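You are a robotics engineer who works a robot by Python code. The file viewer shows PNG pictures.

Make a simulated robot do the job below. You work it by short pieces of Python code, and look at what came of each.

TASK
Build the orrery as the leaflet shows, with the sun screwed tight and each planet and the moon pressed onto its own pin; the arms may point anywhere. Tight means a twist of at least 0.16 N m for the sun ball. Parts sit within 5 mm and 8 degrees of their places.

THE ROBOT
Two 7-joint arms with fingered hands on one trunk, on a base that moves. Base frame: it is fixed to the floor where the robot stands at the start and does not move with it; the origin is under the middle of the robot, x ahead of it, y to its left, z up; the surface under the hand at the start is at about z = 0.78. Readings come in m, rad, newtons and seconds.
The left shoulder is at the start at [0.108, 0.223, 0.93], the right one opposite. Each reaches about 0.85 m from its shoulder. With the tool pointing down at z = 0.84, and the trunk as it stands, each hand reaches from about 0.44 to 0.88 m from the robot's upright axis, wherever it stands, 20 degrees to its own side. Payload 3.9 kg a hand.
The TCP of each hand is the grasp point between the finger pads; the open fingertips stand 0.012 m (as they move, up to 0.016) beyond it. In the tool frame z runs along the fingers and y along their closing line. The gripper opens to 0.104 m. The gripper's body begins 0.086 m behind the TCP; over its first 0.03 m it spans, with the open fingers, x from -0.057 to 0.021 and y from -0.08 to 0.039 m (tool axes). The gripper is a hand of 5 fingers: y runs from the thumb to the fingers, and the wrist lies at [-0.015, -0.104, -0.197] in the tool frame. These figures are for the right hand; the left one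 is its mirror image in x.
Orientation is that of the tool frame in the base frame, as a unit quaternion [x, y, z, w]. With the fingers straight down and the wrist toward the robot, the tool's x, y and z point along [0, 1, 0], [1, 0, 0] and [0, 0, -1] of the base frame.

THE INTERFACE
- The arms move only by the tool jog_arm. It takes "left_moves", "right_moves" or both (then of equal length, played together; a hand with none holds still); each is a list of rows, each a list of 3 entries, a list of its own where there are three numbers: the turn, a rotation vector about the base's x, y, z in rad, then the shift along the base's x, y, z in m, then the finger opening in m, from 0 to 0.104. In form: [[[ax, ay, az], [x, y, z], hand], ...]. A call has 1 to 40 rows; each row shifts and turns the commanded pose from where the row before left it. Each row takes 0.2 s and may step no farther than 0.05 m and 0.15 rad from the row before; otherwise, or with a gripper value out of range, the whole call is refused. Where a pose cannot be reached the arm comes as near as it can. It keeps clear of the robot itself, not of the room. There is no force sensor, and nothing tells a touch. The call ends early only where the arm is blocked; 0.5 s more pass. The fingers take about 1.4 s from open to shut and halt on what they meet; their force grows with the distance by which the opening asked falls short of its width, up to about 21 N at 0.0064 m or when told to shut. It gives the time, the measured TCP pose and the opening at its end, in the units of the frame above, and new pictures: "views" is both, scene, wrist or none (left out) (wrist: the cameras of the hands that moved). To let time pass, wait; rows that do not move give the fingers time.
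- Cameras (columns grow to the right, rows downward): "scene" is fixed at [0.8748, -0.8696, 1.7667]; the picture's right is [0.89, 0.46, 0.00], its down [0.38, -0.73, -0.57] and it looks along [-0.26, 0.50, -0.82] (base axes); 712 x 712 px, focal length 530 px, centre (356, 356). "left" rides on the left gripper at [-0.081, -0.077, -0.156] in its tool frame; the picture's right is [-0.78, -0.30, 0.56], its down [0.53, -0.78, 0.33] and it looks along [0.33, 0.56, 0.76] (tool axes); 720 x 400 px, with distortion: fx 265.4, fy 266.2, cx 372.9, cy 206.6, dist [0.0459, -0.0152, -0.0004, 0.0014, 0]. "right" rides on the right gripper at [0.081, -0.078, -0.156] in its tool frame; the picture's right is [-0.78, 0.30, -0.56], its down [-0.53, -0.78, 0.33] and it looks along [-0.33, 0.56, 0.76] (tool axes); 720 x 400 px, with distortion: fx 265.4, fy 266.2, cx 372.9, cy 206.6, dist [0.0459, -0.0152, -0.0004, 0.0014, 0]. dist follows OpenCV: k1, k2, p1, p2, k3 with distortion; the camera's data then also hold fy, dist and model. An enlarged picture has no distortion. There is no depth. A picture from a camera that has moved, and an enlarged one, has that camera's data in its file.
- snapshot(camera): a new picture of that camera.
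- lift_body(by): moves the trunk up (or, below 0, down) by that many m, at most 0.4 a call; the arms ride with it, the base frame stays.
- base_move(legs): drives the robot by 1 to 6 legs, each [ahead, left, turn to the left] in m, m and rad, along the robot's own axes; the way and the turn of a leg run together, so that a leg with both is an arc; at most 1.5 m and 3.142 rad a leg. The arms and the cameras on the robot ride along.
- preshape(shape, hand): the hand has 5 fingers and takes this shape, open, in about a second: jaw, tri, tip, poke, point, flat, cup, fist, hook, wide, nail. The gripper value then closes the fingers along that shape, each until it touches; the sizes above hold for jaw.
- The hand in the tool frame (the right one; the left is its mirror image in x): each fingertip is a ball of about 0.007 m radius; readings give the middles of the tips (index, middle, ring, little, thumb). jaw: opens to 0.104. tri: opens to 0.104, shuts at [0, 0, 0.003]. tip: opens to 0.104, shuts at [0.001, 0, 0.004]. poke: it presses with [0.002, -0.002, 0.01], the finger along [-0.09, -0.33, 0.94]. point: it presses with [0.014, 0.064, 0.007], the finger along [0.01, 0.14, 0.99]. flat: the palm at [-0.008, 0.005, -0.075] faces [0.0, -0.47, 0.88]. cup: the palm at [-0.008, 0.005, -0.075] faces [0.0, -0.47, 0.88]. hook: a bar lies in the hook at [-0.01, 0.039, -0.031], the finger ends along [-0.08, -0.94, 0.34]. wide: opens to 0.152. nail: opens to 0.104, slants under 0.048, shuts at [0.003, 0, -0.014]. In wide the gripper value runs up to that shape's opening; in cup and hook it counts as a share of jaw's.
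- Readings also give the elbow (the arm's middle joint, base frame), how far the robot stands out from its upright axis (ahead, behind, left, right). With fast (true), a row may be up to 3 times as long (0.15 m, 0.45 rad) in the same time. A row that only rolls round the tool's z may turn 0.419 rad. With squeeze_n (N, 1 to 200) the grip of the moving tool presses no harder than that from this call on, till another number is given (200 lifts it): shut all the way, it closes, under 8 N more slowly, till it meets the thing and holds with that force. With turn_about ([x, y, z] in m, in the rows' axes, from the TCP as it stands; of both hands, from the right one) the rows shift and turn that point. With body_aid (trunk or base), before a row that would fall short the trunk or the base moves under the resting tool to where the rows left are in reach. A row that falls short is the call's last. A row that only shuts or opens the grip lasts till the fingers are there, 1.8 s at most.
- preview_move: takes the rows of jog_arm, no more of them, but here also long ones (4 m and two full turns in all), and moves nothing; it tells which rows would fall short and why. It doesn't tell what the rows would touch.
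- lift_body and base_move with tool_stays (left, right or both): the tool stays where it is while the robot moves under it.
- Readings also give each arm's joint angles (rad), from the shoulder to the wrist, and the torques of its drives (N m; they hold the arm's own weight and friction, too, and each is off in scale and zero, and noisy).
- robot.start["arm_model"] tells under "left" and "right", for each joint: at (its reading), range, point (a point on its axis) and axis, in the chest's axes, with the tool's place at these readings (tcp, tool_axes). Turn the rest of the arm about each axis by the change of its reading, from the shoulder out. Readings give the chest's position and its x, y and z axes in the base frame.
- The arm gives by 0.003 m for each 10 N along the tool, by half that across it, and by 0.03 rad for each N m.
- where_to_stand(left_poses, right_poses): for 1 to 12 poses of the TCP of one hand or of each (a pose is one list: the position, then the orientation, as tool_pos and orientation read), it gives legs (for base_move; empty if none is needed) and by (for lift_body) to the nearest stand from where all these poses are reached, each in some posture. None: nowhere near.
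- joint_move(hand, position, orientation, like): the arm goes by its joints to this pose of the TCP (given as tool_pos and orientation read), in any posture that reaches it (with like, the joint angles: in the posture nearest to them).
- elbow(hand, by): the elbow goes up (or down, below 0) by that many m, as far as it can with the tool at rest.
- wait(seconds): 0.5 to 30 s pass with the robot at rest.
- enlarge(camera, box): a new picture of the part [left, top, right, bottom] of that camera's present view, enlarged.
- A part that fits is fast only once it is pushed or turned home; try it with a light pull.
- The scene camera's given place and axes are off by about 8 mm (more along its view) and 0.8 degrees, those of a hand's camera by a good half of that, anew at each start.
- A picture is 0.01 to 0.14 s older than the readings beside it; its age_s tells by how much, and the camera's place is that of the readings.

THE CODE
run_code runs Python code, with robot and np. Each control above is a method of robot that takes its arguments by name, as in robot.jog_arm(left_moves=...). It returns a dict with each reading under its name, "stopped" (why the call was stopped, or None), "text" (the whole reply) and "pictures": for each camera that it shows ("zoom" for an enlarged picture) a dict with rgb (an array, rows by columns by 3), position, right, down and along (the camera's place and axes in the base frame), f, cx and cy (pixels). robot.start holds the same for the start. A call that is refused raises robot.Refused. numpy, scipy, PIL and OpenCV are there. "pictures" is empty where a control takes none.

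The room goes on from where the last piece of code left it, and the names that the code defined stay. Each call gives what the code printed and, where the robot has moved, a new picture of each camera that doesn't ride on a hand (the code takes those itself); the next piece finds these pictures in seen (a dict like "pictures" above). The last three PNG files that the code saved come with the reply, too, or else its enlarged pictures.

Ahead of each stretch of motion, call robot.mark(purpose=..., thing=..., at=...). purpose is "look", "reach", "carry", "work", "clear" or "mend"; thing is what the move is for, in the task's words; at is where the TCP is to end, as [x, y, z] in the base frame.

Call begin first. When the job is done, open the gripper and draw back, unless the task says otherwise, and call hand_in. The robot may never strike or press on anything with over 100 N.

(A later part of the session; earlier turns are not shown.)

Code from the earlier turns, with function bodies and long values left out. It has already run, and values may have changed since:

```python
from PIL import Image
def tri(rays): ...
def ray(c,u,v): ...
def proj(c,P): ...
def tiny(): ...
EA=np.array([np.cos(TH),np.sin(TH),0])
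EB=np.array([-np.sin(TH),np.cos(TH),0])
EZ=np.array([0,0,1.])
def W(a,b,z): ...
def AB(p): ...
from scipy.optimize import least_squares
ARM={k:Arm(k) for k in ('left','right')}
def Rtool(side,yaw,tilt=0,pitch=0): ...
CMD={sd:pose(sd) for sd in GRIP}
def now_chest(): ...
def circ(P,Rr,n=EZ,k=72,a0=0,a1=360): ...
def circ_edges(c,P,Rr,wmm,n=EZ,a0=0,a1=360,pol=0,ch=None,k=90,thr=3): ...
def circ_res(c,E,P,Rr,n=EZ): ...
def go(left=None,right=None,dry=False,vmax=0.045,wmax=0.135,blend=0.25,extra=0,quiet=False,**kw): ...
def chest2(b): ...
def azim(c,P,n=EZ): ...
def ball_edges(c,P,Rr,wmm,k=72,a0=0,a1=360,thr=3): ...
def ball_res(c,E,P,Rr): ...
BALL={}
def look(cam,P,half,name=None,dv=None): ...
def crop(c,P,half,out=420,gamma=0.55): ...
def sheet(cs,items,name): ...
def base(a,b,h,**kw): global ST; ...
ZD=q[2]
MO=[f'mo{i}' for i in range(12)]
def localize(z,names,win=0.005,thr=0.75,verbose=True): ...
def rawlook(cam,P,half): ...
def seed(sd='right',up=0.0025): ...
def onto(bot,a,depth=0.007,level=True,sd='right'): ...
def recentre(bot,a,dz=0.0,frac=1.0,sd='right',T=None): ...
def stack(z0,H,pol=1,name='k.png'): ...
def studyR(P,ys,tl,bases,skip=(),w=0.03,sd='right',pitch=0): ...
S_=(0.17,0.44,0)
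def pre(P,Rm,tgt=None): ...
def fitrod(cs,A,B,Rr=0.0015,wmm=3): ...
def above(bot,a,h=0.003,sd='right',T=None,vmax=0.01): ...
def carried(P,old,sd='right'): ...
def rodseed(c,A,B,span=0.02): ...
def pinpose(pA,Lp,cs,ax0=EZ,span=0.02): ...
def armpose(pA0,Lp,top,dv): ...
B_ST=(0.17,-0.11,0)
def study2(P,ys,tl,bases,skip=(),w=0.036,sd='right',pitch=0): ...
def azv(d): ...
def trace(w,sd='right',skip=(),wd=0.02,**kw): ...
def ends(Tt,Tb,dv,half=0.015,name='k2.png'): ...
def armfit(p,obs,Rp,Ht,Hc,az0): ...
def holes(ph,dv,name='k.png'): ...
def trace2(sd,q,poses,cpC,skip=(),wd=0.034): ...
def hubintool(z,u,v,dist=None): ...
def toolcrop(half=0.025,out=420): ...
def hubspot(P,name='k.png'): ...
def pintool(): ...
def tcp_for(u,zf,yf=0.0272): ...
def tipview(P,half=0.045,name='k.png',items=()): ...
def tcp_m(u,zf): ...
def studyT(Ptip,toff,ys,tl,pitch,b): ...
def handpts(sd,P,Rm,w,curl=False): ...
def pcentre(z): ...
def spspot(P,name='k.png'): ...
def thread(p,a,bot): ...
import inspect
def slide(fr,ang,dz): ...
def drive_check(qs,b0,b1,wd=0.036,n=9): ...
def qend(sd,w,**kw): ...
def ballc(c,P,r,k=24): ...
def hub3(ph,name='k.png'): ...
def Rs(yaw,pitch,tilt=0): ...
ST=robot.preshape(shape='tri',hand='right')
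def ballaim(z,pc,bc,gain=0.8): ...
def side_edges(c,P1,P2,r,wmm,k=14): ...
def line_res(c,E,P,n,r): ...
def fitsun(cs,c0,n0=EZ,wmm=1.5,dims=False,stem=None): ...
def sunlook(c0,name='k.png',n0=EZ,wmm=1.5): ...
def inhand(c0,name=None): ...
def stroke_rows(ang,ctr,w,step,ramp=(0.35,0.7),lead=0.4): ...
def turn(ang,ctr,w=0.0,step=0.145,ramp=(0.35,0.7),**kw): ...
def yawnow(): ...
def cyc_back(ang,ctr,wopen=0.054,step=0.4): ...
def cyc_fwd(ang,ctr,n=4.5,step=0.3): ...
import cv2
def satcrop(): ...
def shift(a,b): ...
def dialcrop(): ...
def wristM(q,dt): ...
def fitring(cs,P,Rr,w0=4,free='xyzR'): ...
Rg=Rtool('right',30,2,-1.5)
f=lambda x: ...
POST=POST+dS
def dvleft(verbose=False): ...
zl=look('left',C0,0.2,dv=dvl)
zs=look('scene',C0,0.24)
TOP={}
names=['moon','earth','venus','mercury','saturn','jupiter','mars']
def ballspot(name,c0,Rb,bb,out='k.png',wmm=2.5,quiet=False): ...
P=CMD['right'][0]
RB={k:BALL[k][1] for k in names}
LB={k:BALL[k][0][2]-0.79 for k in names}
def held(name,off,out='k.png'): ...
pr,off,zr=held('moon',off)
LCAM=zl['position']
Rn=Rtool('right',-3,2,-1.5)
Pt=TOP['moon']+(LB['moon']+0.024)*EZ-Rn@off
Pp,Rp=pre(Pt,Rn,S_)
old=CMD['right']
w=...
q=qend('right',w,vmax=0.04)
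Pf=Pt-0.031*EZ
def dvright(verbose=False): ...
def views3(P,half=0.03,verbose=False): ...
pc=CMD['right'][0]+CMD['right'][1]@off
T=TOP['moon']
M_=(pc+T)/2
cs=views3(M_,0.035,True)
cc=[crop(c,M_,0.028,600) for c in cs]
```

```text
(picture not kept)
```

```python
RS_=0.0044
def fitplanet(cs,stem,c0,Rb,L,n0=EZ,wmm=1.2,arcs=None,freeL=False,prior=2.0):
    x=np.array([*c0,n0[0]/n0[2],n0[1]/n0[2],L,RS_]); k=7 if freeL else 5; x0=x.copy()
    def un(y): a=np.array([y[3],y[4],1]); return y[:3],a/np.linalg.norm(a),y[5],y[6]
    for w in (wmm,wmm*0.7,0.6,0.45,0.35):
        c_,n,L_,r=un(x); Eb=[ball_edges(c,c_,Rb,w,90,*(arcs or (0,360))) for c in cs]
        Es=[side_edges(c,c_-(L_-0.0035)*n,c_-(L_-0.0005)*n,r,w,6) for c in stem]; Ec=[circ_edges(c,c_-L_*n,r,w,n,azim(c,c_,n)-85,azim(c,c_,n)+85,0,None,40) for c in stem]
        Es=[E[ball_res(c,E,c_,Rb)>0.0004] if len(E) else E for c,E in zip(stem,Es)]; Ec=[E[ball_res(c,E,c_,Rb)>0.0004] if len(E) else E for c,E in zip(stem,Ec)]
        def f(v):
            y=x.copy(); y[:k]=v; c_,n,L_,r=un(y)
            return np.concatenate([ball_res(c,E,c_,Rb)*1000 for c,E in zip(cs,Eb) if len(E)]+[line_res(c,E,c_,n,r)*1000 for c,E in zip(stem,Es) if len(E)]+[circ_res(c,E,c_-L_*n,r,n)*1000 for c,E in zip(stem,Ec) if len(E)]+[(y-x0)[3:5]*prior,(y-x0)[:3]*30])
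        s=least_squares(f,x[:k],loss='cauchy',f_scale=max(0.07,w*0.15),x_scale=np.array([.001,.001,.001,.05,.05,.001,.001])[:k]); x[:k]=s.x
    return (*un(x),float(np.median(np.abs(s.fun))),[len(E) for E in Eb+Es+Ec])
def plook(name,c0,n0=EZ,stemcams=(0,2),ballcams=(0,1,2),out='k.png',wmm=1.2,T=None,half=None,**kw):
    T=TOP[name] if T is None else T; Rb,L=RB[name],LB[name]; M_=c0-0.6*L*EZ; gap=c0[2]-L-T[2]
    half=half or max(0.016,Rb+0.008)+0.4*max(gap,0); cs=views3(M_-0.3*max(gap,0)*EZ,half*1.2)
    c_,n,L_,r,e,cnt=fitplanet([cs[i] for i in ballcams],[cs[i] for i in stemcams],c0,Rb,L,n0,wmm,**kw); b=c_-L_*n
    print(name,AB(c_),'axis',AB(n).round(3),'mouth-pin mm',(AB(b-T)*1000).round(2),'L %.4f r %.4f res %.2f'%(L_,r,e),cnt)
    cc=[crop(c,M_-0.3*max(gap,0)*EZ,half,520) for c in cs]; ims=[]
    for c in cc:
        im=c['rgb'].copy()
        for Q,col in ((ballc(c,c_,Rb,30),(0,255,255)),(circ(b,r,n,16),(0,255,255)),(np.array([b]),(255,0,0)),(np.array([T]),(255,0,255))):
            for u,v in proj(c,Q): cv2.circle(im,(int(round(u)),int(round(v))),1 if len(Q)>1 else 2,col,-1)
        ims.append(im)
    Image.fromarray(np.hstack(ims)).save(out); global PC; PC=cc; return c_,n,b
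c_,n,b=plook('moon',pc+0.0006*EZ,freeL=True); c_,n,b=plook('moon',c_,n); tiny()
```

```text
moon [0.5864 0.4029 1.0215] axis [ 0.026 -0.025  0.999] mouth-pin mm [-1.82 -7.11 23.5 ] L 0.0119 r 0.0044 res 0.06 [26, 20, 24, 8, 6, 38, 24]
moon [0.586  0.4033 1.0223] axis [-0.019  0.007  1.   ] mouth-pin mm [-1.72 -7.11 23.57] L 0.0126 r 0.0044 res 0.04 [19, 16, 24, 7, 6, 40, 24]
at 605 s; pictures: k.png, t.png
```

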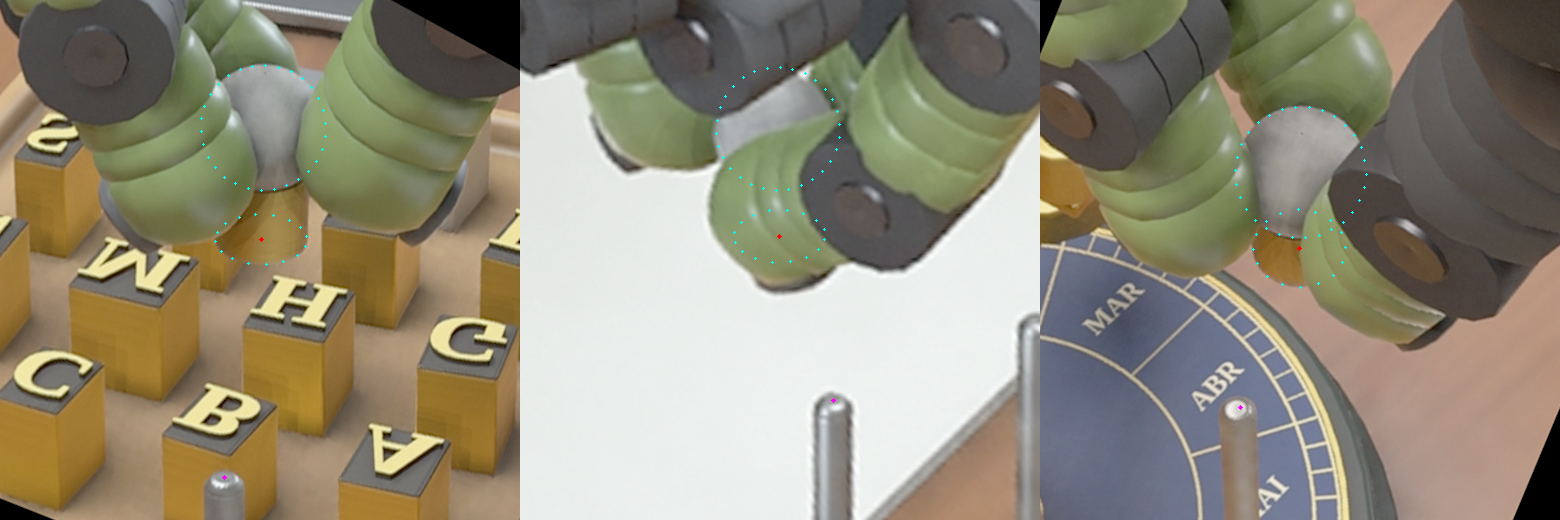

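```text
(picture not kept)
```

```python
old=CMD['right']; T=TOP['moon']
above(b,EZ,0.0028,T=T,vmax=0.008)
c_,n,b=plook('moon',carried(c_,old),n); tiny()
```

```text
t 606.6
 right [0.5873 0.4079 1.004 ] w 0.0004 err mm [ 0.  -1.8 -0.7] deg [ 0. -0. -0.] el [0.49 0.09 1.25] cl 0.097 q [ 1.56  0.43 -1.76  2.1   0.79 -1.52  1.82]
moon [0.5872 0.4106 1.0014] axis [-0.033  0.012  0.999] mouth-pin mm [-0.3   0.13  2.66] L 0.0126 r 0.0044 res 0.04 [16, 12, 22, 6, 5, 39, 23]
at 607 s; pictures: scene, k.png, t.png
```

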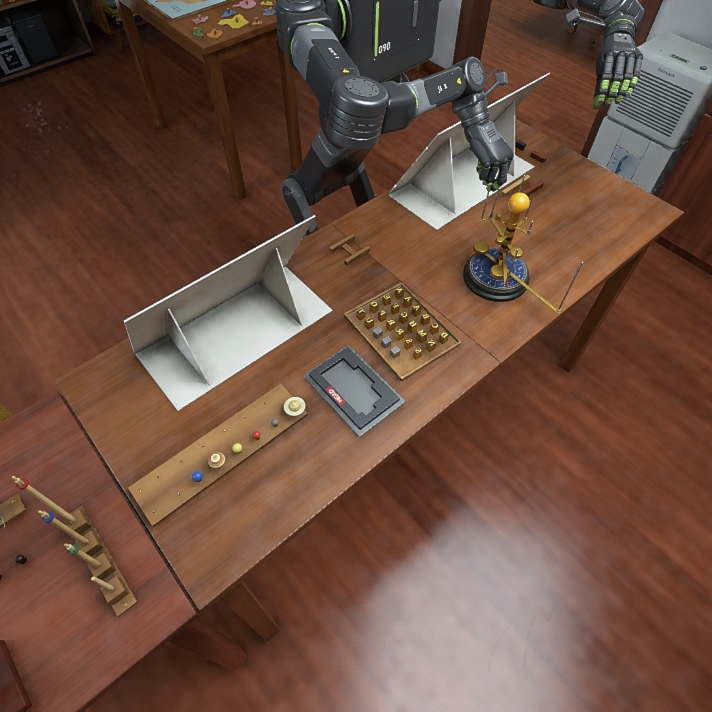

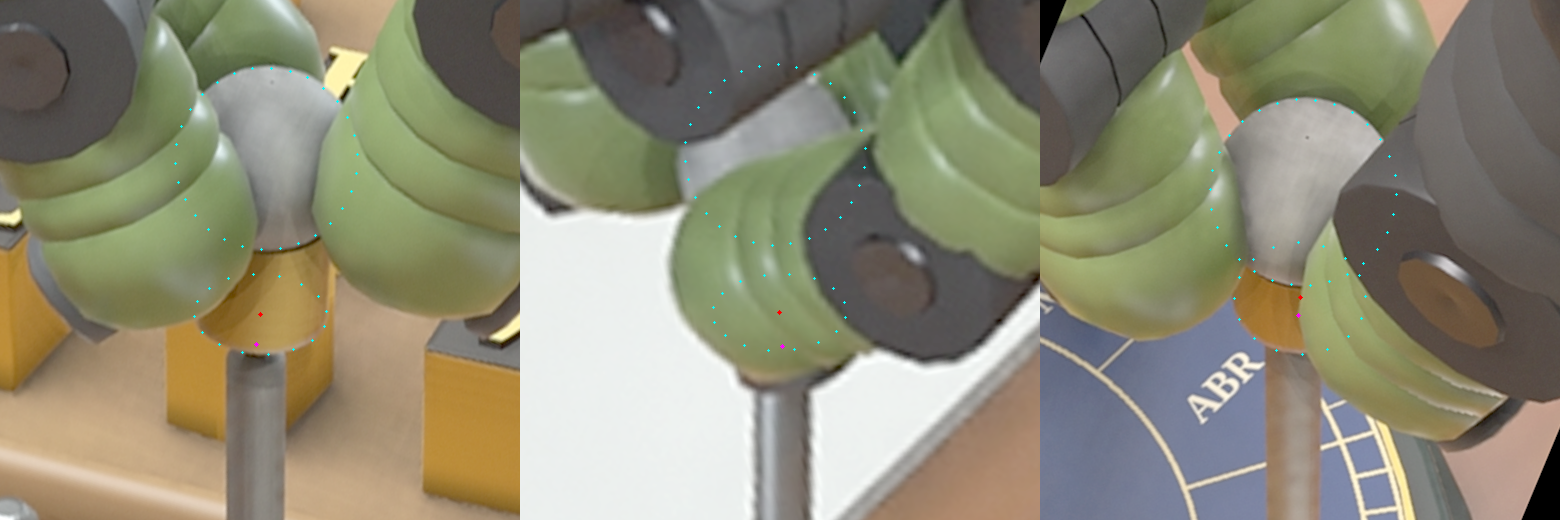

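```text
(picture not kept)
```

```python
robot.mark(purpose='work',thing='moon',at=(CMD['right'][0]-0.01*EZ).tolist())
old=CMD['right']; P,Rm=old; sh=0.0003*azv(30)
go(right=[(P+sh-0.002*EZ,Rm,0.0),(P+sh-0.0062*EZ,Rm,0.0)],vmax=0.003,blend=0)
ce=carried(c_,old); c_,n,b=plook('moon',ce,n); print('vs expected',(AB(c_-ce)*1000).round(2)); tiny()
```

```text
t 607.4
 right [0.5876 0.4093 0.9989] w 0.0004 err mm [ 0.1 -0.5  0.4] deg [ 0.1  0.1 -0. ] el [0.49 0.1  1.25] cl 0.092 q [ 1.55  0.43 -1.77  2.09  0.77 -1.51  1.82]
moon [0.5872 0.4106 0.9954] axis [-0.052  0.006  0.999] mouth-pin mm [-0.08  0.27 -3.33] L 0.0126 r 0.0044 res 0.03 [16, 7, 24, 6, 3, 38, 24]
vs expected [-0.27 -0.09  0.2 ]
at 607 s; pictures: scene, k.png, t.png
```

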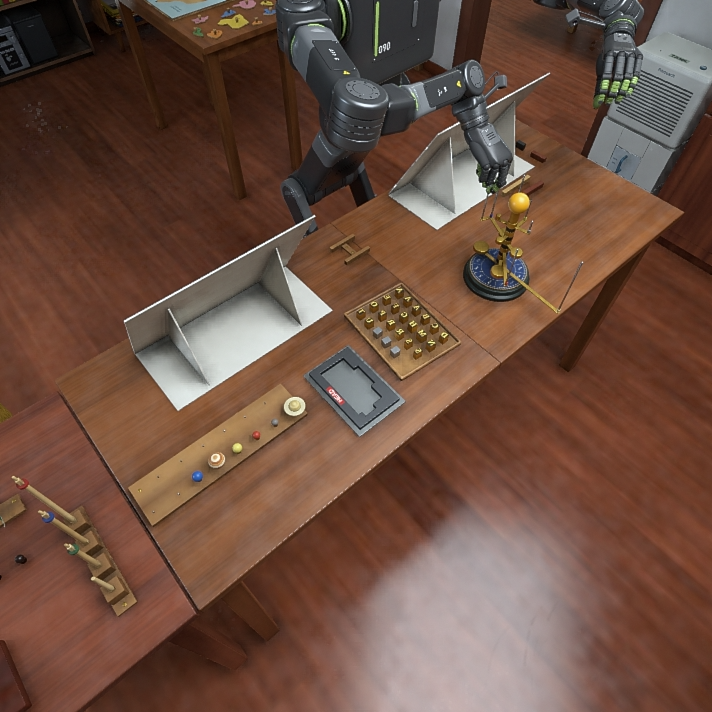

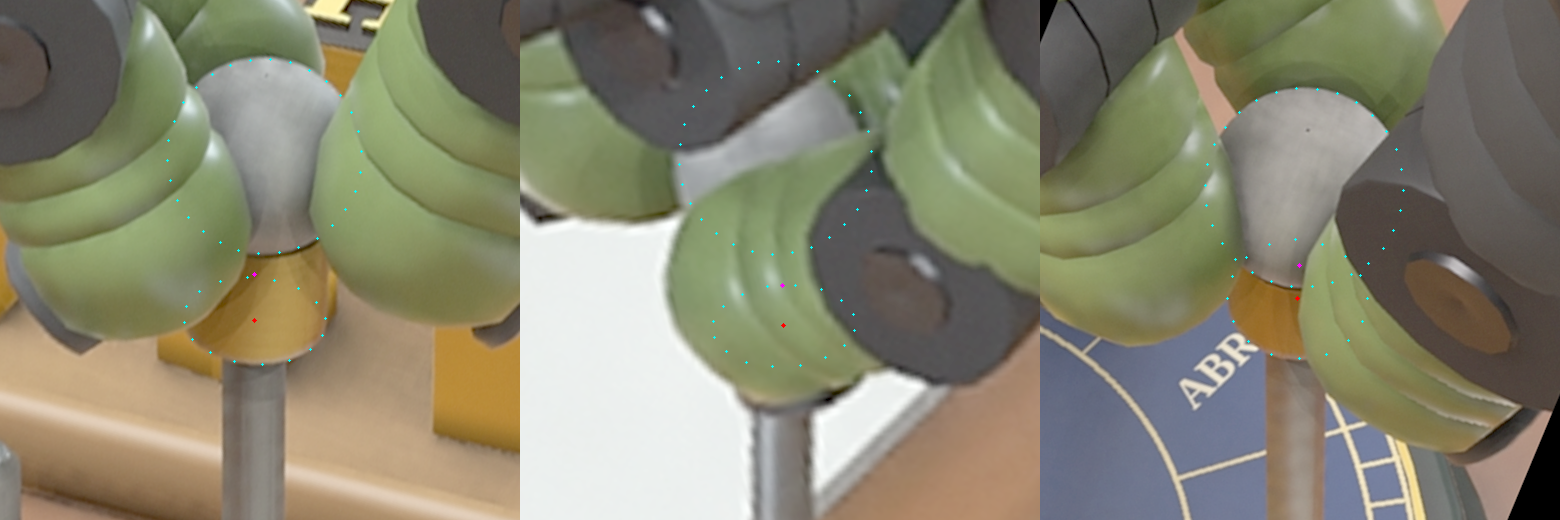

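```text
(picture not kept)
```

```python
FOOTZ={'moon':0.9035,'earth':0.9100,'venus':0.9347,'mercury':0.9596,'mars':0.8853,'jupiter':0.8601,'saturn':0.8347}
def refs(P,half=0.008,cams_=('left','scene'),dvl=None):
    dvl=dvleft() if dvl is None else dvl
    return (P.copy(),half,[crop(look(c,P,0.03,dv=dvl if c=='left' else None),P,half,160) for c in cams_])
def track(ref,win=0.012,guess=None,dvl=None,show=None):
    P,half,cr=ref; g=P if guess is None else guess; dvl=dvleft() if dvl is None else dvl; rs=[]; sc=[]; ims=[]
    for c0 in cr:
        k=int(round(160*(half+win)/half)); c=crop(look(c0['cam'],g,0.035,dv=dvl if c0['cam']=='left' else None),g,half*k/160,k)
        m=cv2.matchTemplate(c['rgb'].astype(np.float32),c0['rgb'].astype(np.float32),cv2.TM_CCOEFF_NORMED); i,j=np.unravel_index(m.argmax(),m.shape)
        di=dj=0
        if 0<i<m.shape[0]-1 and 0<j<m.shape[1]-1:
            di=0.5*(m[i-1,j]-m[i+1,j])/(m[i-1,j]-2*m[i,j]+m[i+1,j]); dj=0.5*(m[i,j-1]-m[i,j+1])/(m[i,j-1]-2*m[i,j]+m[i,j+1])
        rs.append(ray(c,j+dj+80-0.5,i+di+80-0.5)); sc.append(round(float(m[i,j]),2)); im=c['rgb'].copy(); cv2.circle(im,(int(j+80),int(i+80)),2,(255,0,255),-1); ims.append(im)
    Q,e=tri(rs)
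    if show: Image.fromarray(np.hstack(ims)).save(show)
    return Q,sc,e[0]
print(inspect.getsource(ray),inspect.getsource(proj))
RE=refs(TOP['earth']-0.002*EZ,0.005)
FM=np.array([*TOP['moon'][:2],FOOTZ['moon']]); RM=refs(FM,0.007)
Image.fromarray(np.hstack([c['rgb'] for c in RE[2]+RM[2]])).resize((1280,320)).save('k.png')
print((track(RM)[0]-FM)*1000); tiny()
```

```text
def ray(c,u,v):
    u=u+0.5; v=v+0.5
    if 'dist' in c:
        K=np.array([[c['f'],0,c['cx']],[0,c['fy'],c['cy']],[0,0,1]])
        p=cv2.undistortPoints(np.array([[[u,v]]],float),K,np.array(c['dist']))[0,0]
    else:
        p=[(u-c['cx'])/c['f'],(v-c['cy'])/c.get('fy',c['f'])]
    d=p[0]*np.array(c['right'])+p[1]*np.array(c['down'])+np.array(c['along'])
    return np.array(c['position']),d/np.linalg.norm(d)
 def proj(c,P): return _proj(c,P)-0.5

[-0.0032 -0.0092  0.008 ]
at 607 s; pictures: k.png, t.png
```

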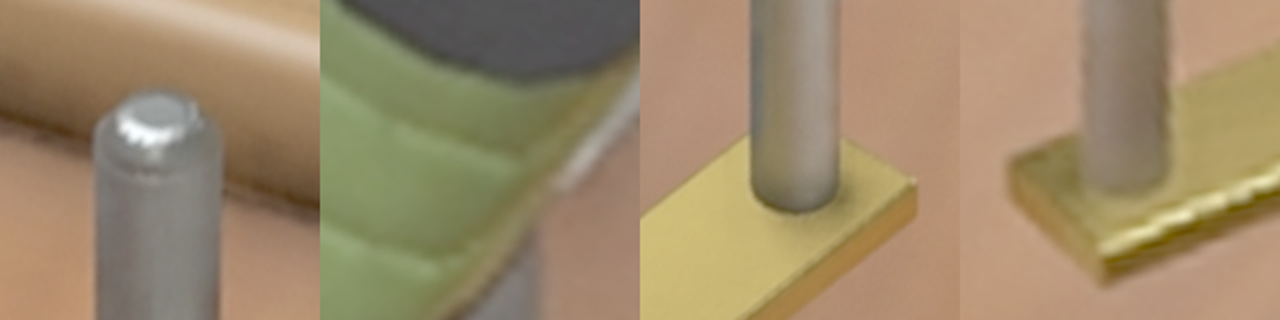

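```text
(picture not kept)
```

```python
def press(name,dz,ref,foot0,radial=0.0,vmax=0.002,side=None,**kw):
    global c_,n,b
    old=CMD['right']; P,Rm=old; u=(TOP[name]-POST)*[1,1,0]; u/=np.linalg.norm(u); s_=np.zeros(3) if side is None else side
    go(right=[(P-dz*EZ+radial*u+s_,Rm,0.0)],vmax=vmax,blend=0,**kw)
    ce=carried(c_,old); cprev=c_
    F,sc,e=track(ref); dF=F-foot0
    c_,n,b=plook(name,ce+0.3*dz*EZ,n,wmm=1.8,**PK.get(name,{}))
    print('ball moved mm',(AB(c_-cprev)*1000).round(2),'| foot moved mm',(AB(dF)*1000).round(2),sc,'| depth on pin mm %.2f'%((TOP[name][2]+dF[2]-b[2])*1000),ST['right_joint torques'])
PK={}
press('moon',0.003,RM,FM); tiny()
```

```text
t 608.3
 right [0.5869 0.4086 0.996 ] w 0.0004 err mm [-0.6 -1.3  0.5] deg [-0.  -0.1 -0. ] el [0.49 0.09 1.24] cl 0.091 q [ 1.54  0.43 -1.77  2.09  0.76 -1.51  1.82]
moon [0.5872 0.411  0.9921] axis [-0.05   0.008  0.999] mouth-pin mm [-0.06  0.61 -6.65] L 0.0126 r 0.0044 res 0.06 [18, 10, 25, 6, 5, 37, 23]
ball moved mm [ 0.05  0.36 -3.32] | foot moved mm [ 0.05  0.22 -0.05] [0.99, 0.99] | depth on pin mm 6.60 [11.71, 0.57, 6.24, 1.94, -0.69, -0.06, 0.06]
at 608 s; pictures: scene, k.png, t.png
```

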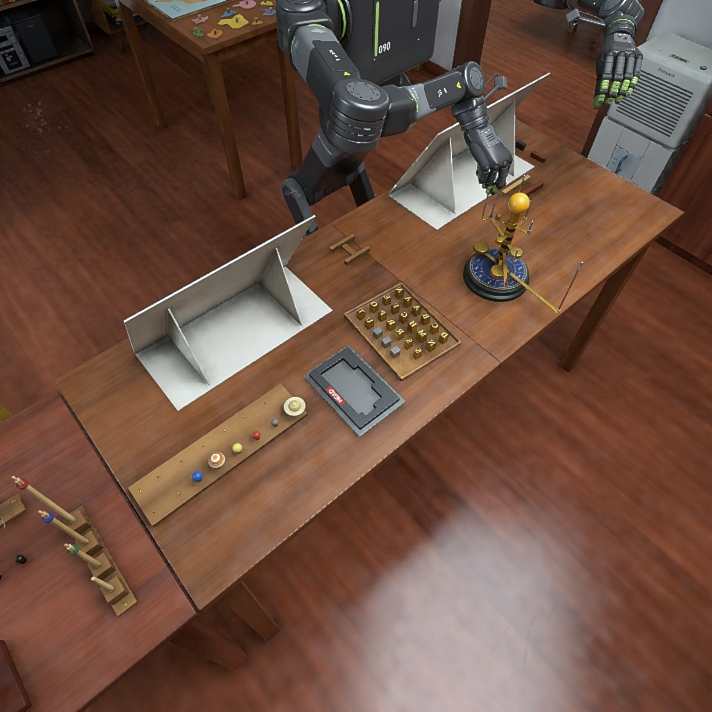

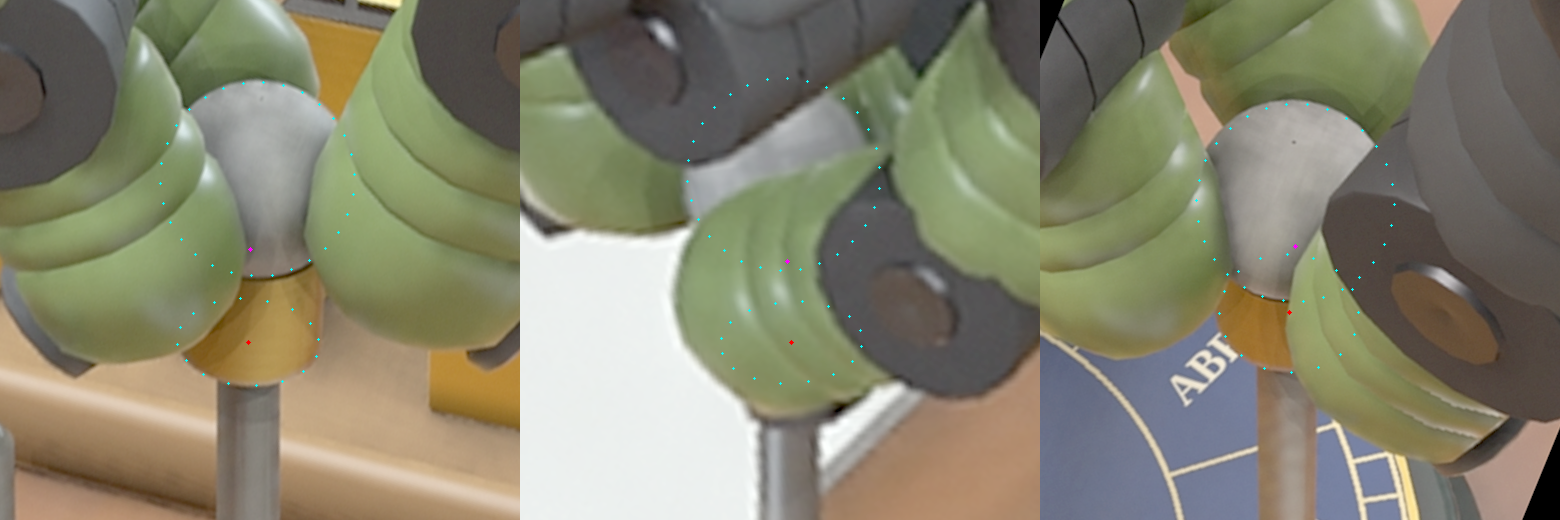

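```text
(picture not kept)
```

```python
press('moon',0.0025,RM,FM); tiny()
```

```text
t 609.0
 right [0.5884 0.41   0.9937] w 0.0004 err mm [0.9 0.1 0.7] deg [ 0.  -0.   0.1] el [0.49 0.09 1.24] cl 0.089 q [ 1.53  0.43 -1.78  2.08  0.76 -1.5   1.82]
moon [0.5877 0.411  0.9896] axis [0.006 0.009 1.   ] mouth-pin mm [-0.32  0.57 -9.2 ] L 0.0126 r 0.0044 res 0.04 [16, 13, 22, 6, 6, 39, 22]
ball moved mm [ 0.44 -0.03 -2.53] | foot moved mm [ 0.34  0.44 -1.15] [0.99, 0.97] | depth on pin mm 8.05 [12.64, 0.42, 6.26, 1.45, -0.55, -0.2, 0.03]
at 609 s; pictures: scene, k.png, t.png
```

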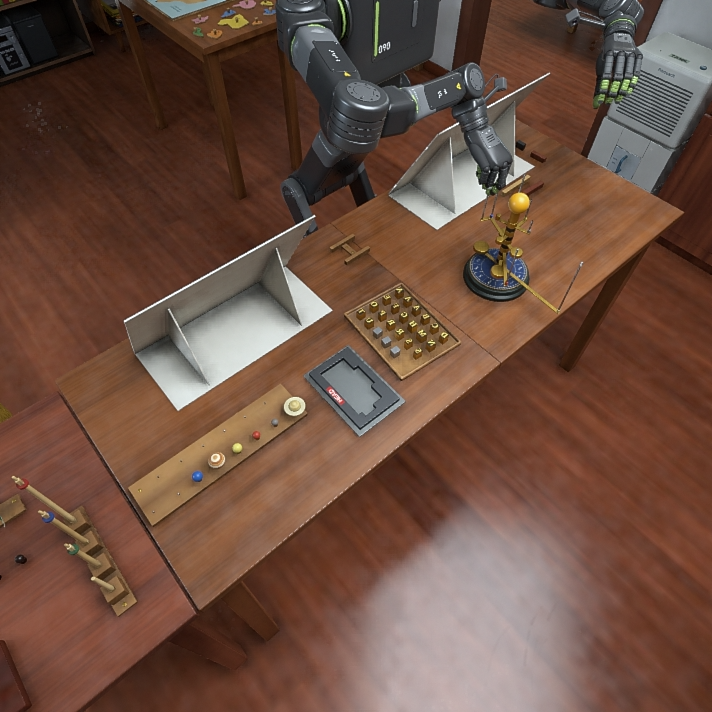

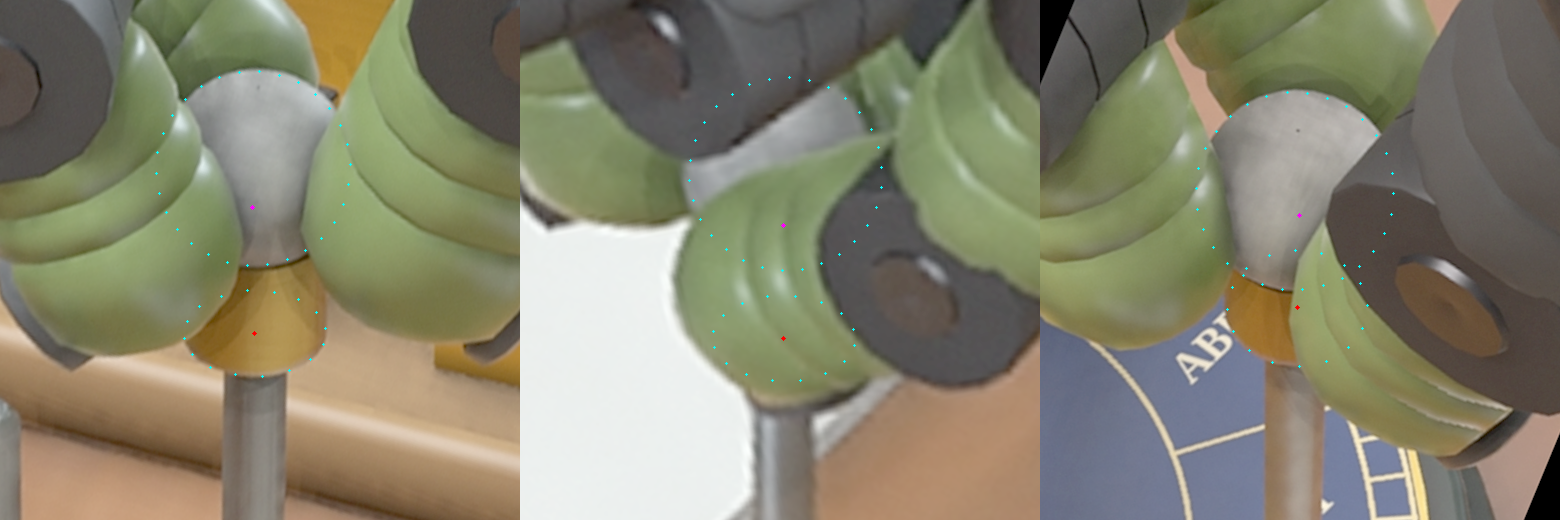

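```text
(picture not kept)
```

```python
press('moon',0.0025,RM,FM,radial=0.0008); tiny()
```

```text
t 609.9
 right [0.5867 0.409  0.9906] w 0.0004 err mm [-0.  -1.1  0.1] deg [-0.  -0.1 -0. ] el [0.49 0.09 1.24] cl 0.089 q [ 1.53  0.43 -1.78  2.09  0.75 -1.5   1.82]
moon [0.5857 0.4105 0.9888] axis [-0.032  0.003  0.999] mouth-pin mm [-1.77  0.14 -9.93] L 0.0126 r 0.0044 res 0.04 [18, 6, 27, 6, 4, 37, 23]
ball moved mm [-1.93 -0.5  -0.74] | foot moved mm [ 0.25 -0.31 -2.39] [0.97, 0.96] | depth on pin mm 7.55 [11.4, 1.31, 6.05, 0.78, -0.71, -0.29, -0.01]
at 610 s; pictures: scene, k.png, t.png
```

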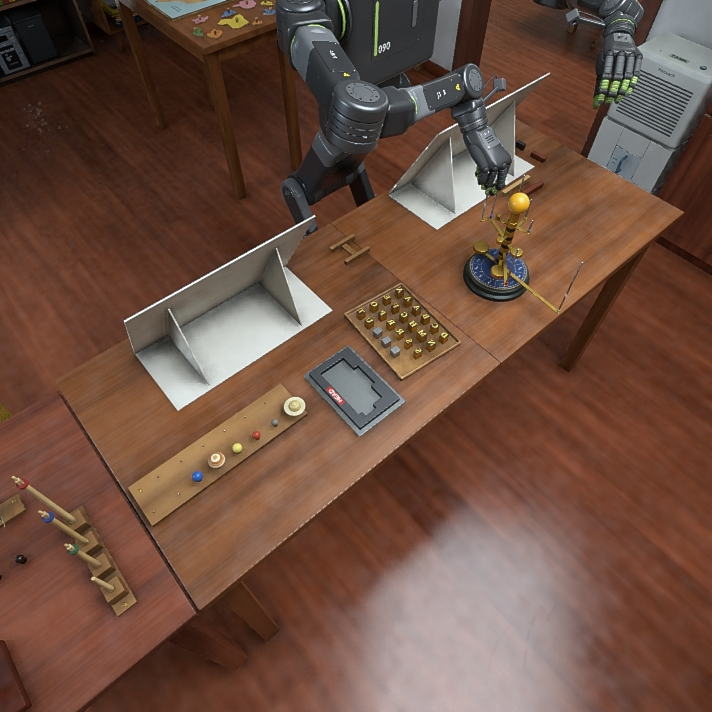

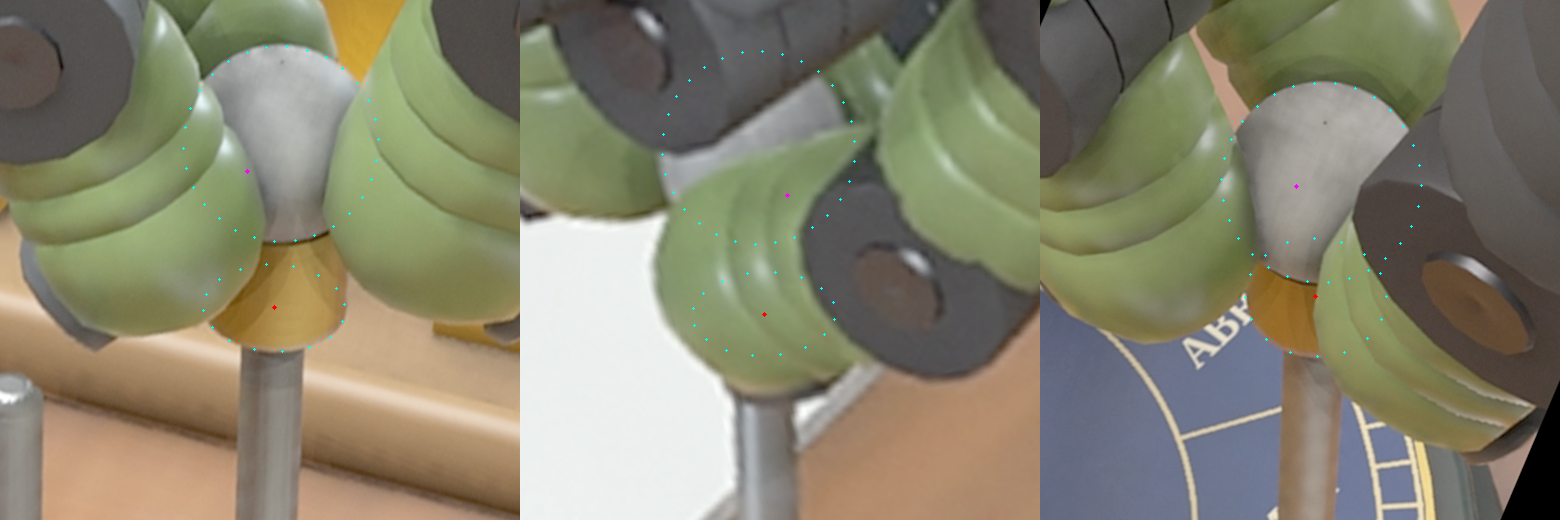

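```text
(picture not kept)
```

```python
print(np.array(ST['right_fingertips'])[[0,1,4]],(CMD['right'][1].T@(c_-CMD['right'][0])*1000).round(1),(off*1000).round(1))
press('moon',0.0035,RM,FM,radial=0.0015,squeeze_n=8); print(np.array(ST['right_fingertips'])[[0,1,4]],(CMD['right'][1].T@(c_-CMD['right'][0])*1000).round(1)); tiny()
```

```text
[[ 0.0095  0.0055  0.0038]
 [-0.0094  0.007   0.0038]
 [ 0.     -0.0107  0.004 ]] [ 0.3 -1.1  1.7] [-0.1  0.5  4.2]
t 610.7
 right [0.5845 0.4098 0.9898] w 0.0005 err mm [-0.7 -0.5  2.8] deg [-0.  -0.1 -0. ] el [0.49 0.1  1.24] cl 0.085 q [ 1.52  0.43 -1.78  2.09  0.74 -1.5   1.83]
moon [0.5847 0.411  0.9876] axis [-0.031  0.006  1.   ] mouth-pin mm [ -2.8    0.62 -11.16] L 0.0126 r 0.0044 res 0.04 [16, 8, 18, 5, 0, 36, 22]
ball moved mm [-1.01  0.52 -1.23] | foot moved mm [ 0.3  -0.32 -3.7 ] [0.96, 0.94] | depth on pin mm 7.46 [10.2, 0.68, 4.79, 1.31, -0.32, -0.37, 0.01]
[[ 0.0078  0.0047  0.0037]
 [-0.0086  0.0066  0.0036]
 [-0.0002 -0.01    0.003 ]] [ 0.7 -0.5 -0.6]
at 611 s; pictures: scene, k.png, t.png
```

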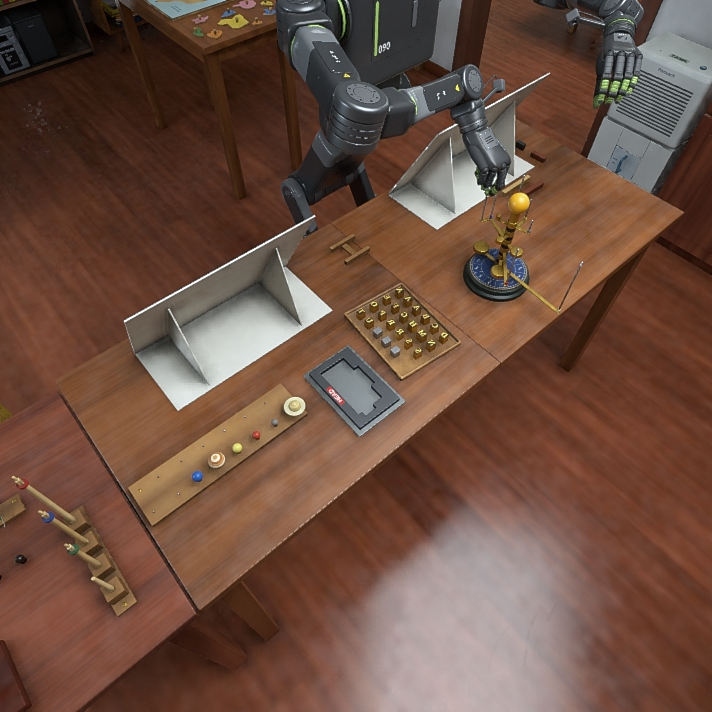

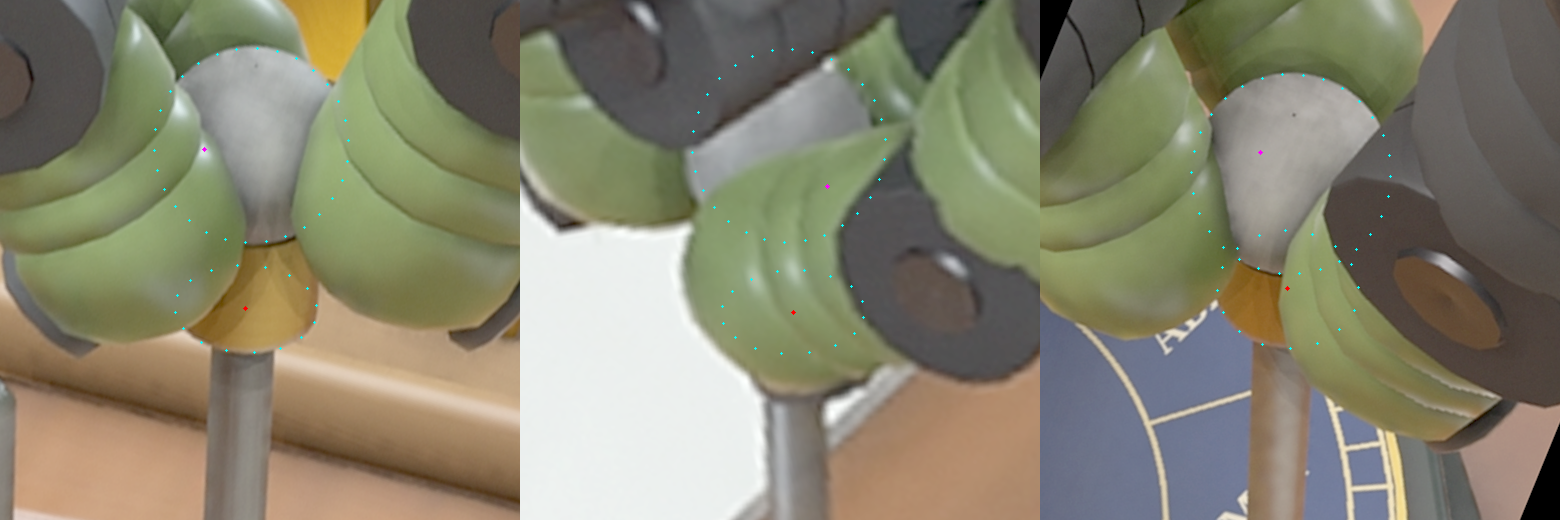

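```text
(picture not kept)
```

```python
def Fest(dt,q=None,P=None):
    q=np.array(ST['right_joint angles']) if q is None else q; t,Rm,pts,axs=ARM['right'].fk(q); cp,C=now_chest(); J=np.cross(axs,t-pts)@C.T
    sg=np.array([.7,.7,.6,.5,.3,.2,.06]); F=np.linalg.lstsq(np.vstack([J/sg[:,None],np.eye(3)*[0.4,0.4,0.02]]),np.concatenate([np.array(dt)/sg,[0,0,0]]),rcond=None)[0]; return AB(F).round(1)
TQ0=np.array([12.0,0.6,6.25,1.6,-0.6,-0.12,0.04]); print(Fest(np.array(ST['right_joint torques'])-TQ0))
press('moon',0.004,RM,FM,radial=0.0012,squeeze_n=12); print(np.array(ST['right_fingertips'])[[0,1,4]],(CMD['right'][1].T@(c_-CMD['right'][0])*1000).round(1),'force',Fest(np.array(ST['right_joint torques'])-TQ0)); tiny()
```

```text
[ 0.5 -0.6 -4. ]
t 611.3
 right [0.584  0.4103 0.9885] w 0.0008 err mm [-0.  -0.2  5.5] deg [ 0.1 -0.3 -0. ] el [0.49 0.09 1.24] cl 0.082 q [ 1.52  0.43 -1.78  2.09  0.74 -1.51  1.84]
moon [0.5849 0.411  0.9848] axis [-0.023  0.158  0.987] mouth-pin mm [ -2.71  -1.32 -13.8 ] L 0.0126 r 0.0044 res 0.11 [24, 25, 17, 2, 0, 34, 9]
ball moved mm [ 0.19 -0.02 -2.79] | foot moved mm [ 0.49  0.18 -4.49] [0.95, 0.96] | depth on pin mm 9.31 [9.56, 0.24, 3.71, 0.99, -0.05, -0.38, 0.03]
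[[ 0.0085  0.0049  0.0033]
 [-0.0089  0.007   0.0032]
 [ 0.0001 -0.0092  0.0031]] [ 0.6  0.9 -1.7] force [ 1.  -0.4 -6.7]
at 611 s; pictures: scene, k.png, t.png
```

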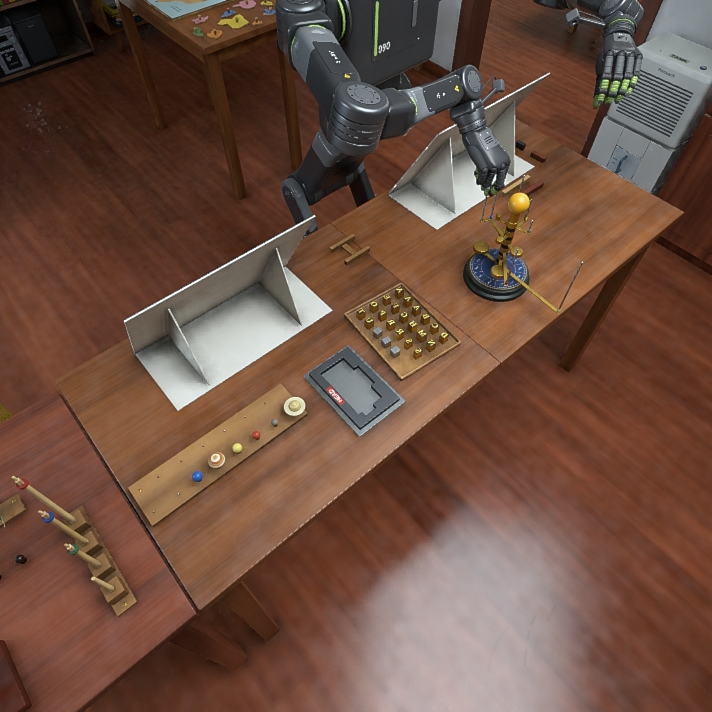

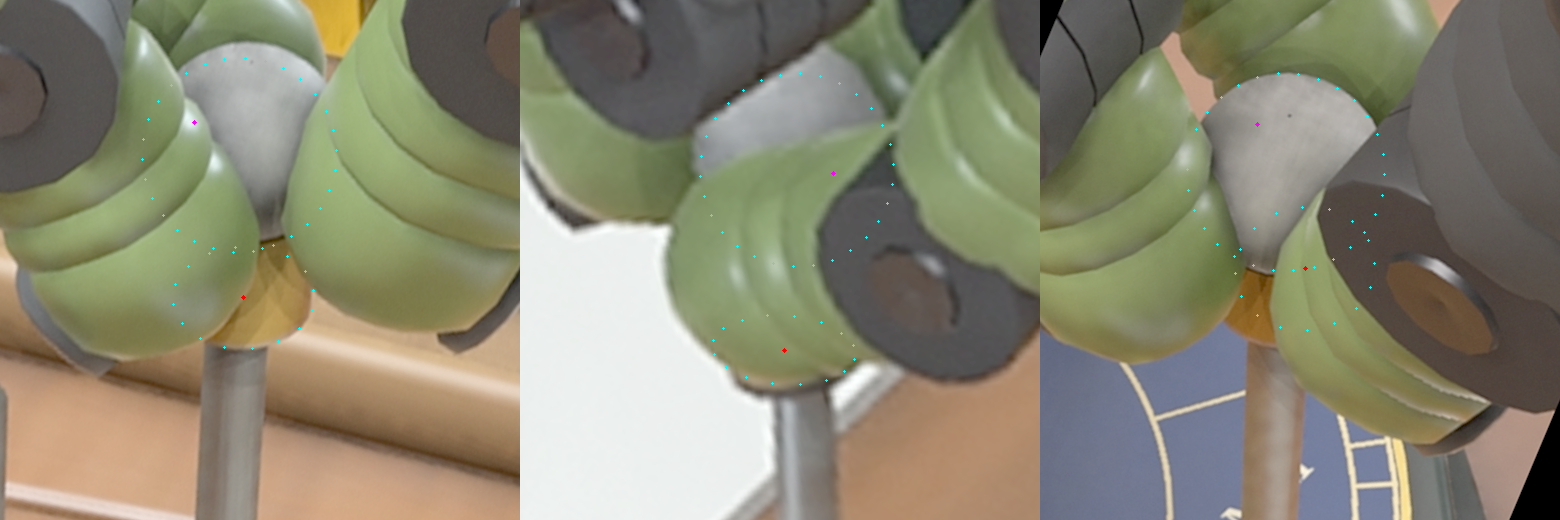

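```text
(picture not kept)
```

```python
F,sc,e=track(RM); dF=F-FM
c_,n,b=plook('moon',W(0.5843,0.4113,0.9866),-0.04*EA+EZ,wmm=0.8,ballcams=(0,2),prior=10)
print('depth %.2f'%((TOP['moon'][2]+dF[2]-b[2])*1000),(AB(dF)*1000).round(2))
Q,sc,e=track((RE[0],RE[1],RE[2][:1]*2)) if False else (None,None,None)
zl=look('left',W(0.59,0.42,0.975),0.03,dv=dvleft()); cL=crop(zl,W(0.59,0.42,0.980),0.024,700); sheet([cL],[b],'k0.png'); tiny()
```

```text
moon [0.5839 0.4121 0.9868] axis [-0.067  0.009  0.998] mouth-pin mm [ -3.22   1.67 -11.97] L 0.0126 r 0.0044 res 0.04 [8, 18, 3, 0, 28, 13]
depth 7.49 [ 0.49  0.18 -4.48]
at 611 s; pictures: k.png, k0.png, t.png
```

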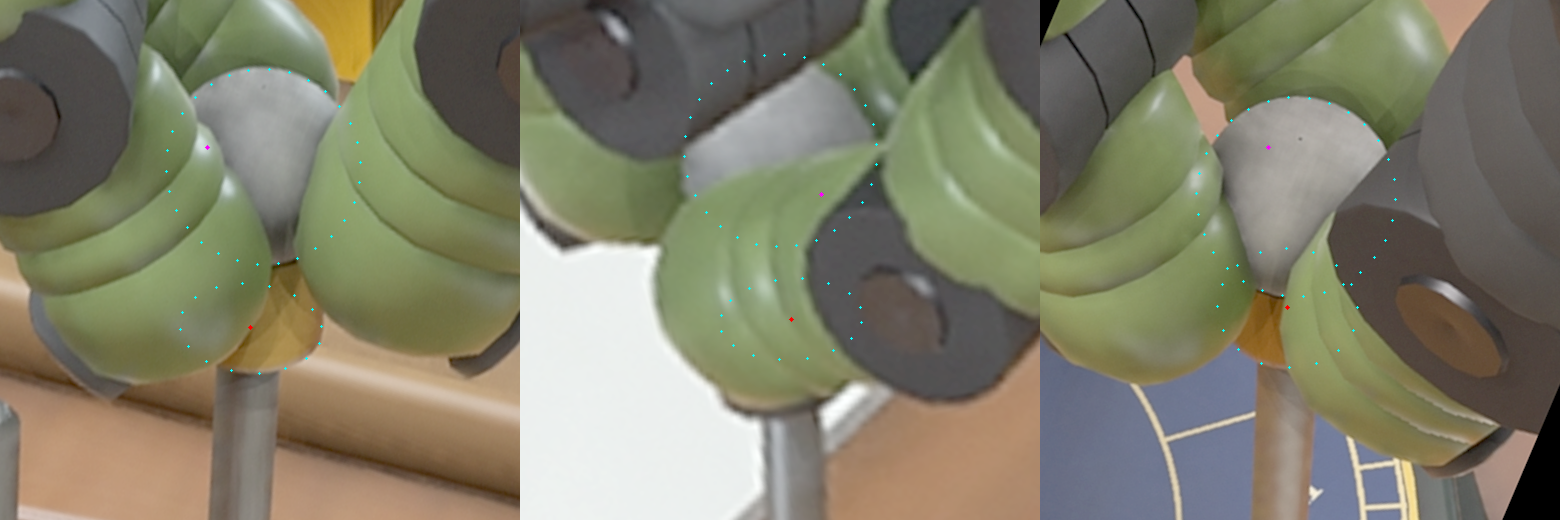

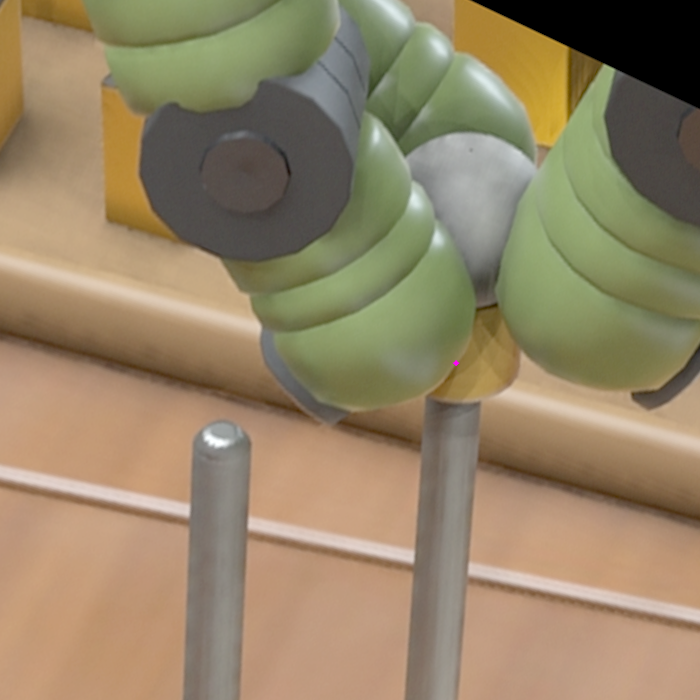

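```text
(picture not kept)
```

```python
PK['moon']=dict(ballcams=(0,2),prior=6)
old=CMD['right']; P,Rm=old; u=(TOP['moon']-POST)*[1,1,0]; u/=np.linalg.norm(u)
go(right=[(P+0.006*EZ-0.0015*u,Rm,0.0),(P+0.0112*EZ-0.0034*u,Rm,0.0)],vmax=0.004,blend=0,squeeze_n=4)
F,sc,e=track(RM); dF=F-FM
c_,n,b=plook('moon',W(0.5878,0.4108,0.9914)+dF*[0,0,1]+0.0005*EZ,EZ,wmm=1.5,**PK['moon'])
print('depth %.2f'%((TOP['moon'][2]+dF[2]-b[2])*1000),'foot',(AB(dF)*1000).round(2),'ball in cmd tool',(CMD['right'][1].T@(c_-CMD['right'][0])*1000).round(1),'force',Fest(np.array(ST['right_joint torques'])-TQ0)); tiny()
```

```text
t 612.6
 right [0.5871 0.4096 0.9937] w 0.0001 err mm [-0.3 -0.3 -0.5] deg [-0.   0.1  0.1] el [0.49 0.1  1.25] cl 0.090 q [ 1.55  0.43 -1.78  2.09  0.77 -1.5   1.83]
moon [0.5882 0.4105 0.9913] axis [-0.006 -0.001  1.   ] mouth-pin mm [ 0.36  0.2  -7.44] L 0.0126 r 0.0044 res 0.03 [16, 20, 5, 3, 37, 23]
depth 7.46 foot [0.41 0.01 0.02] ball in cmd tool [0.5 0.7 3. ] force [-0.5 -0.6  1.9]
at 613 s; pictures: scene, k.png, t.png
```

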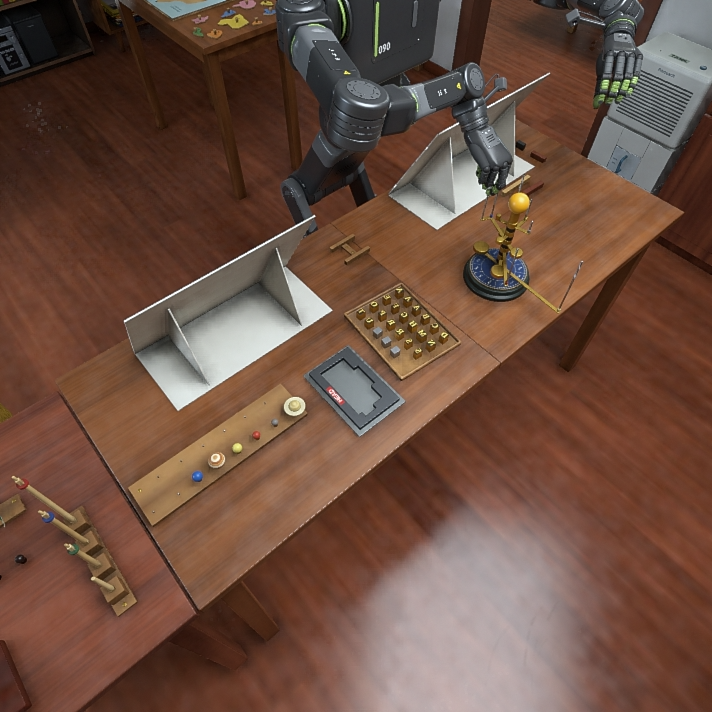

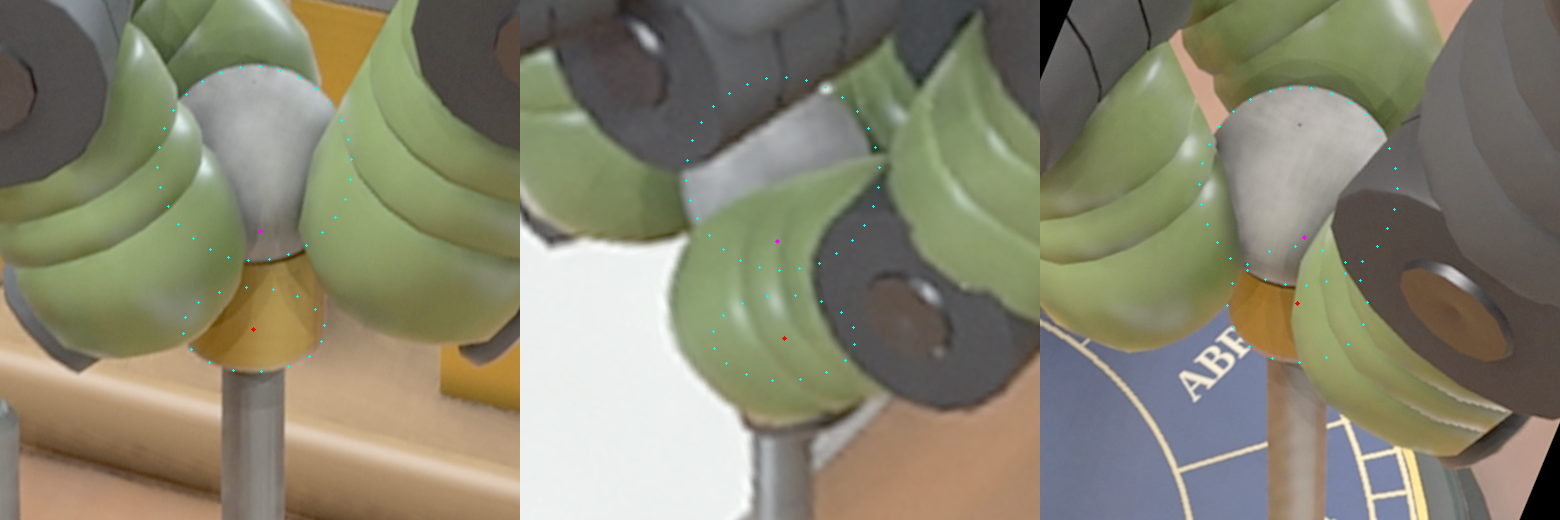

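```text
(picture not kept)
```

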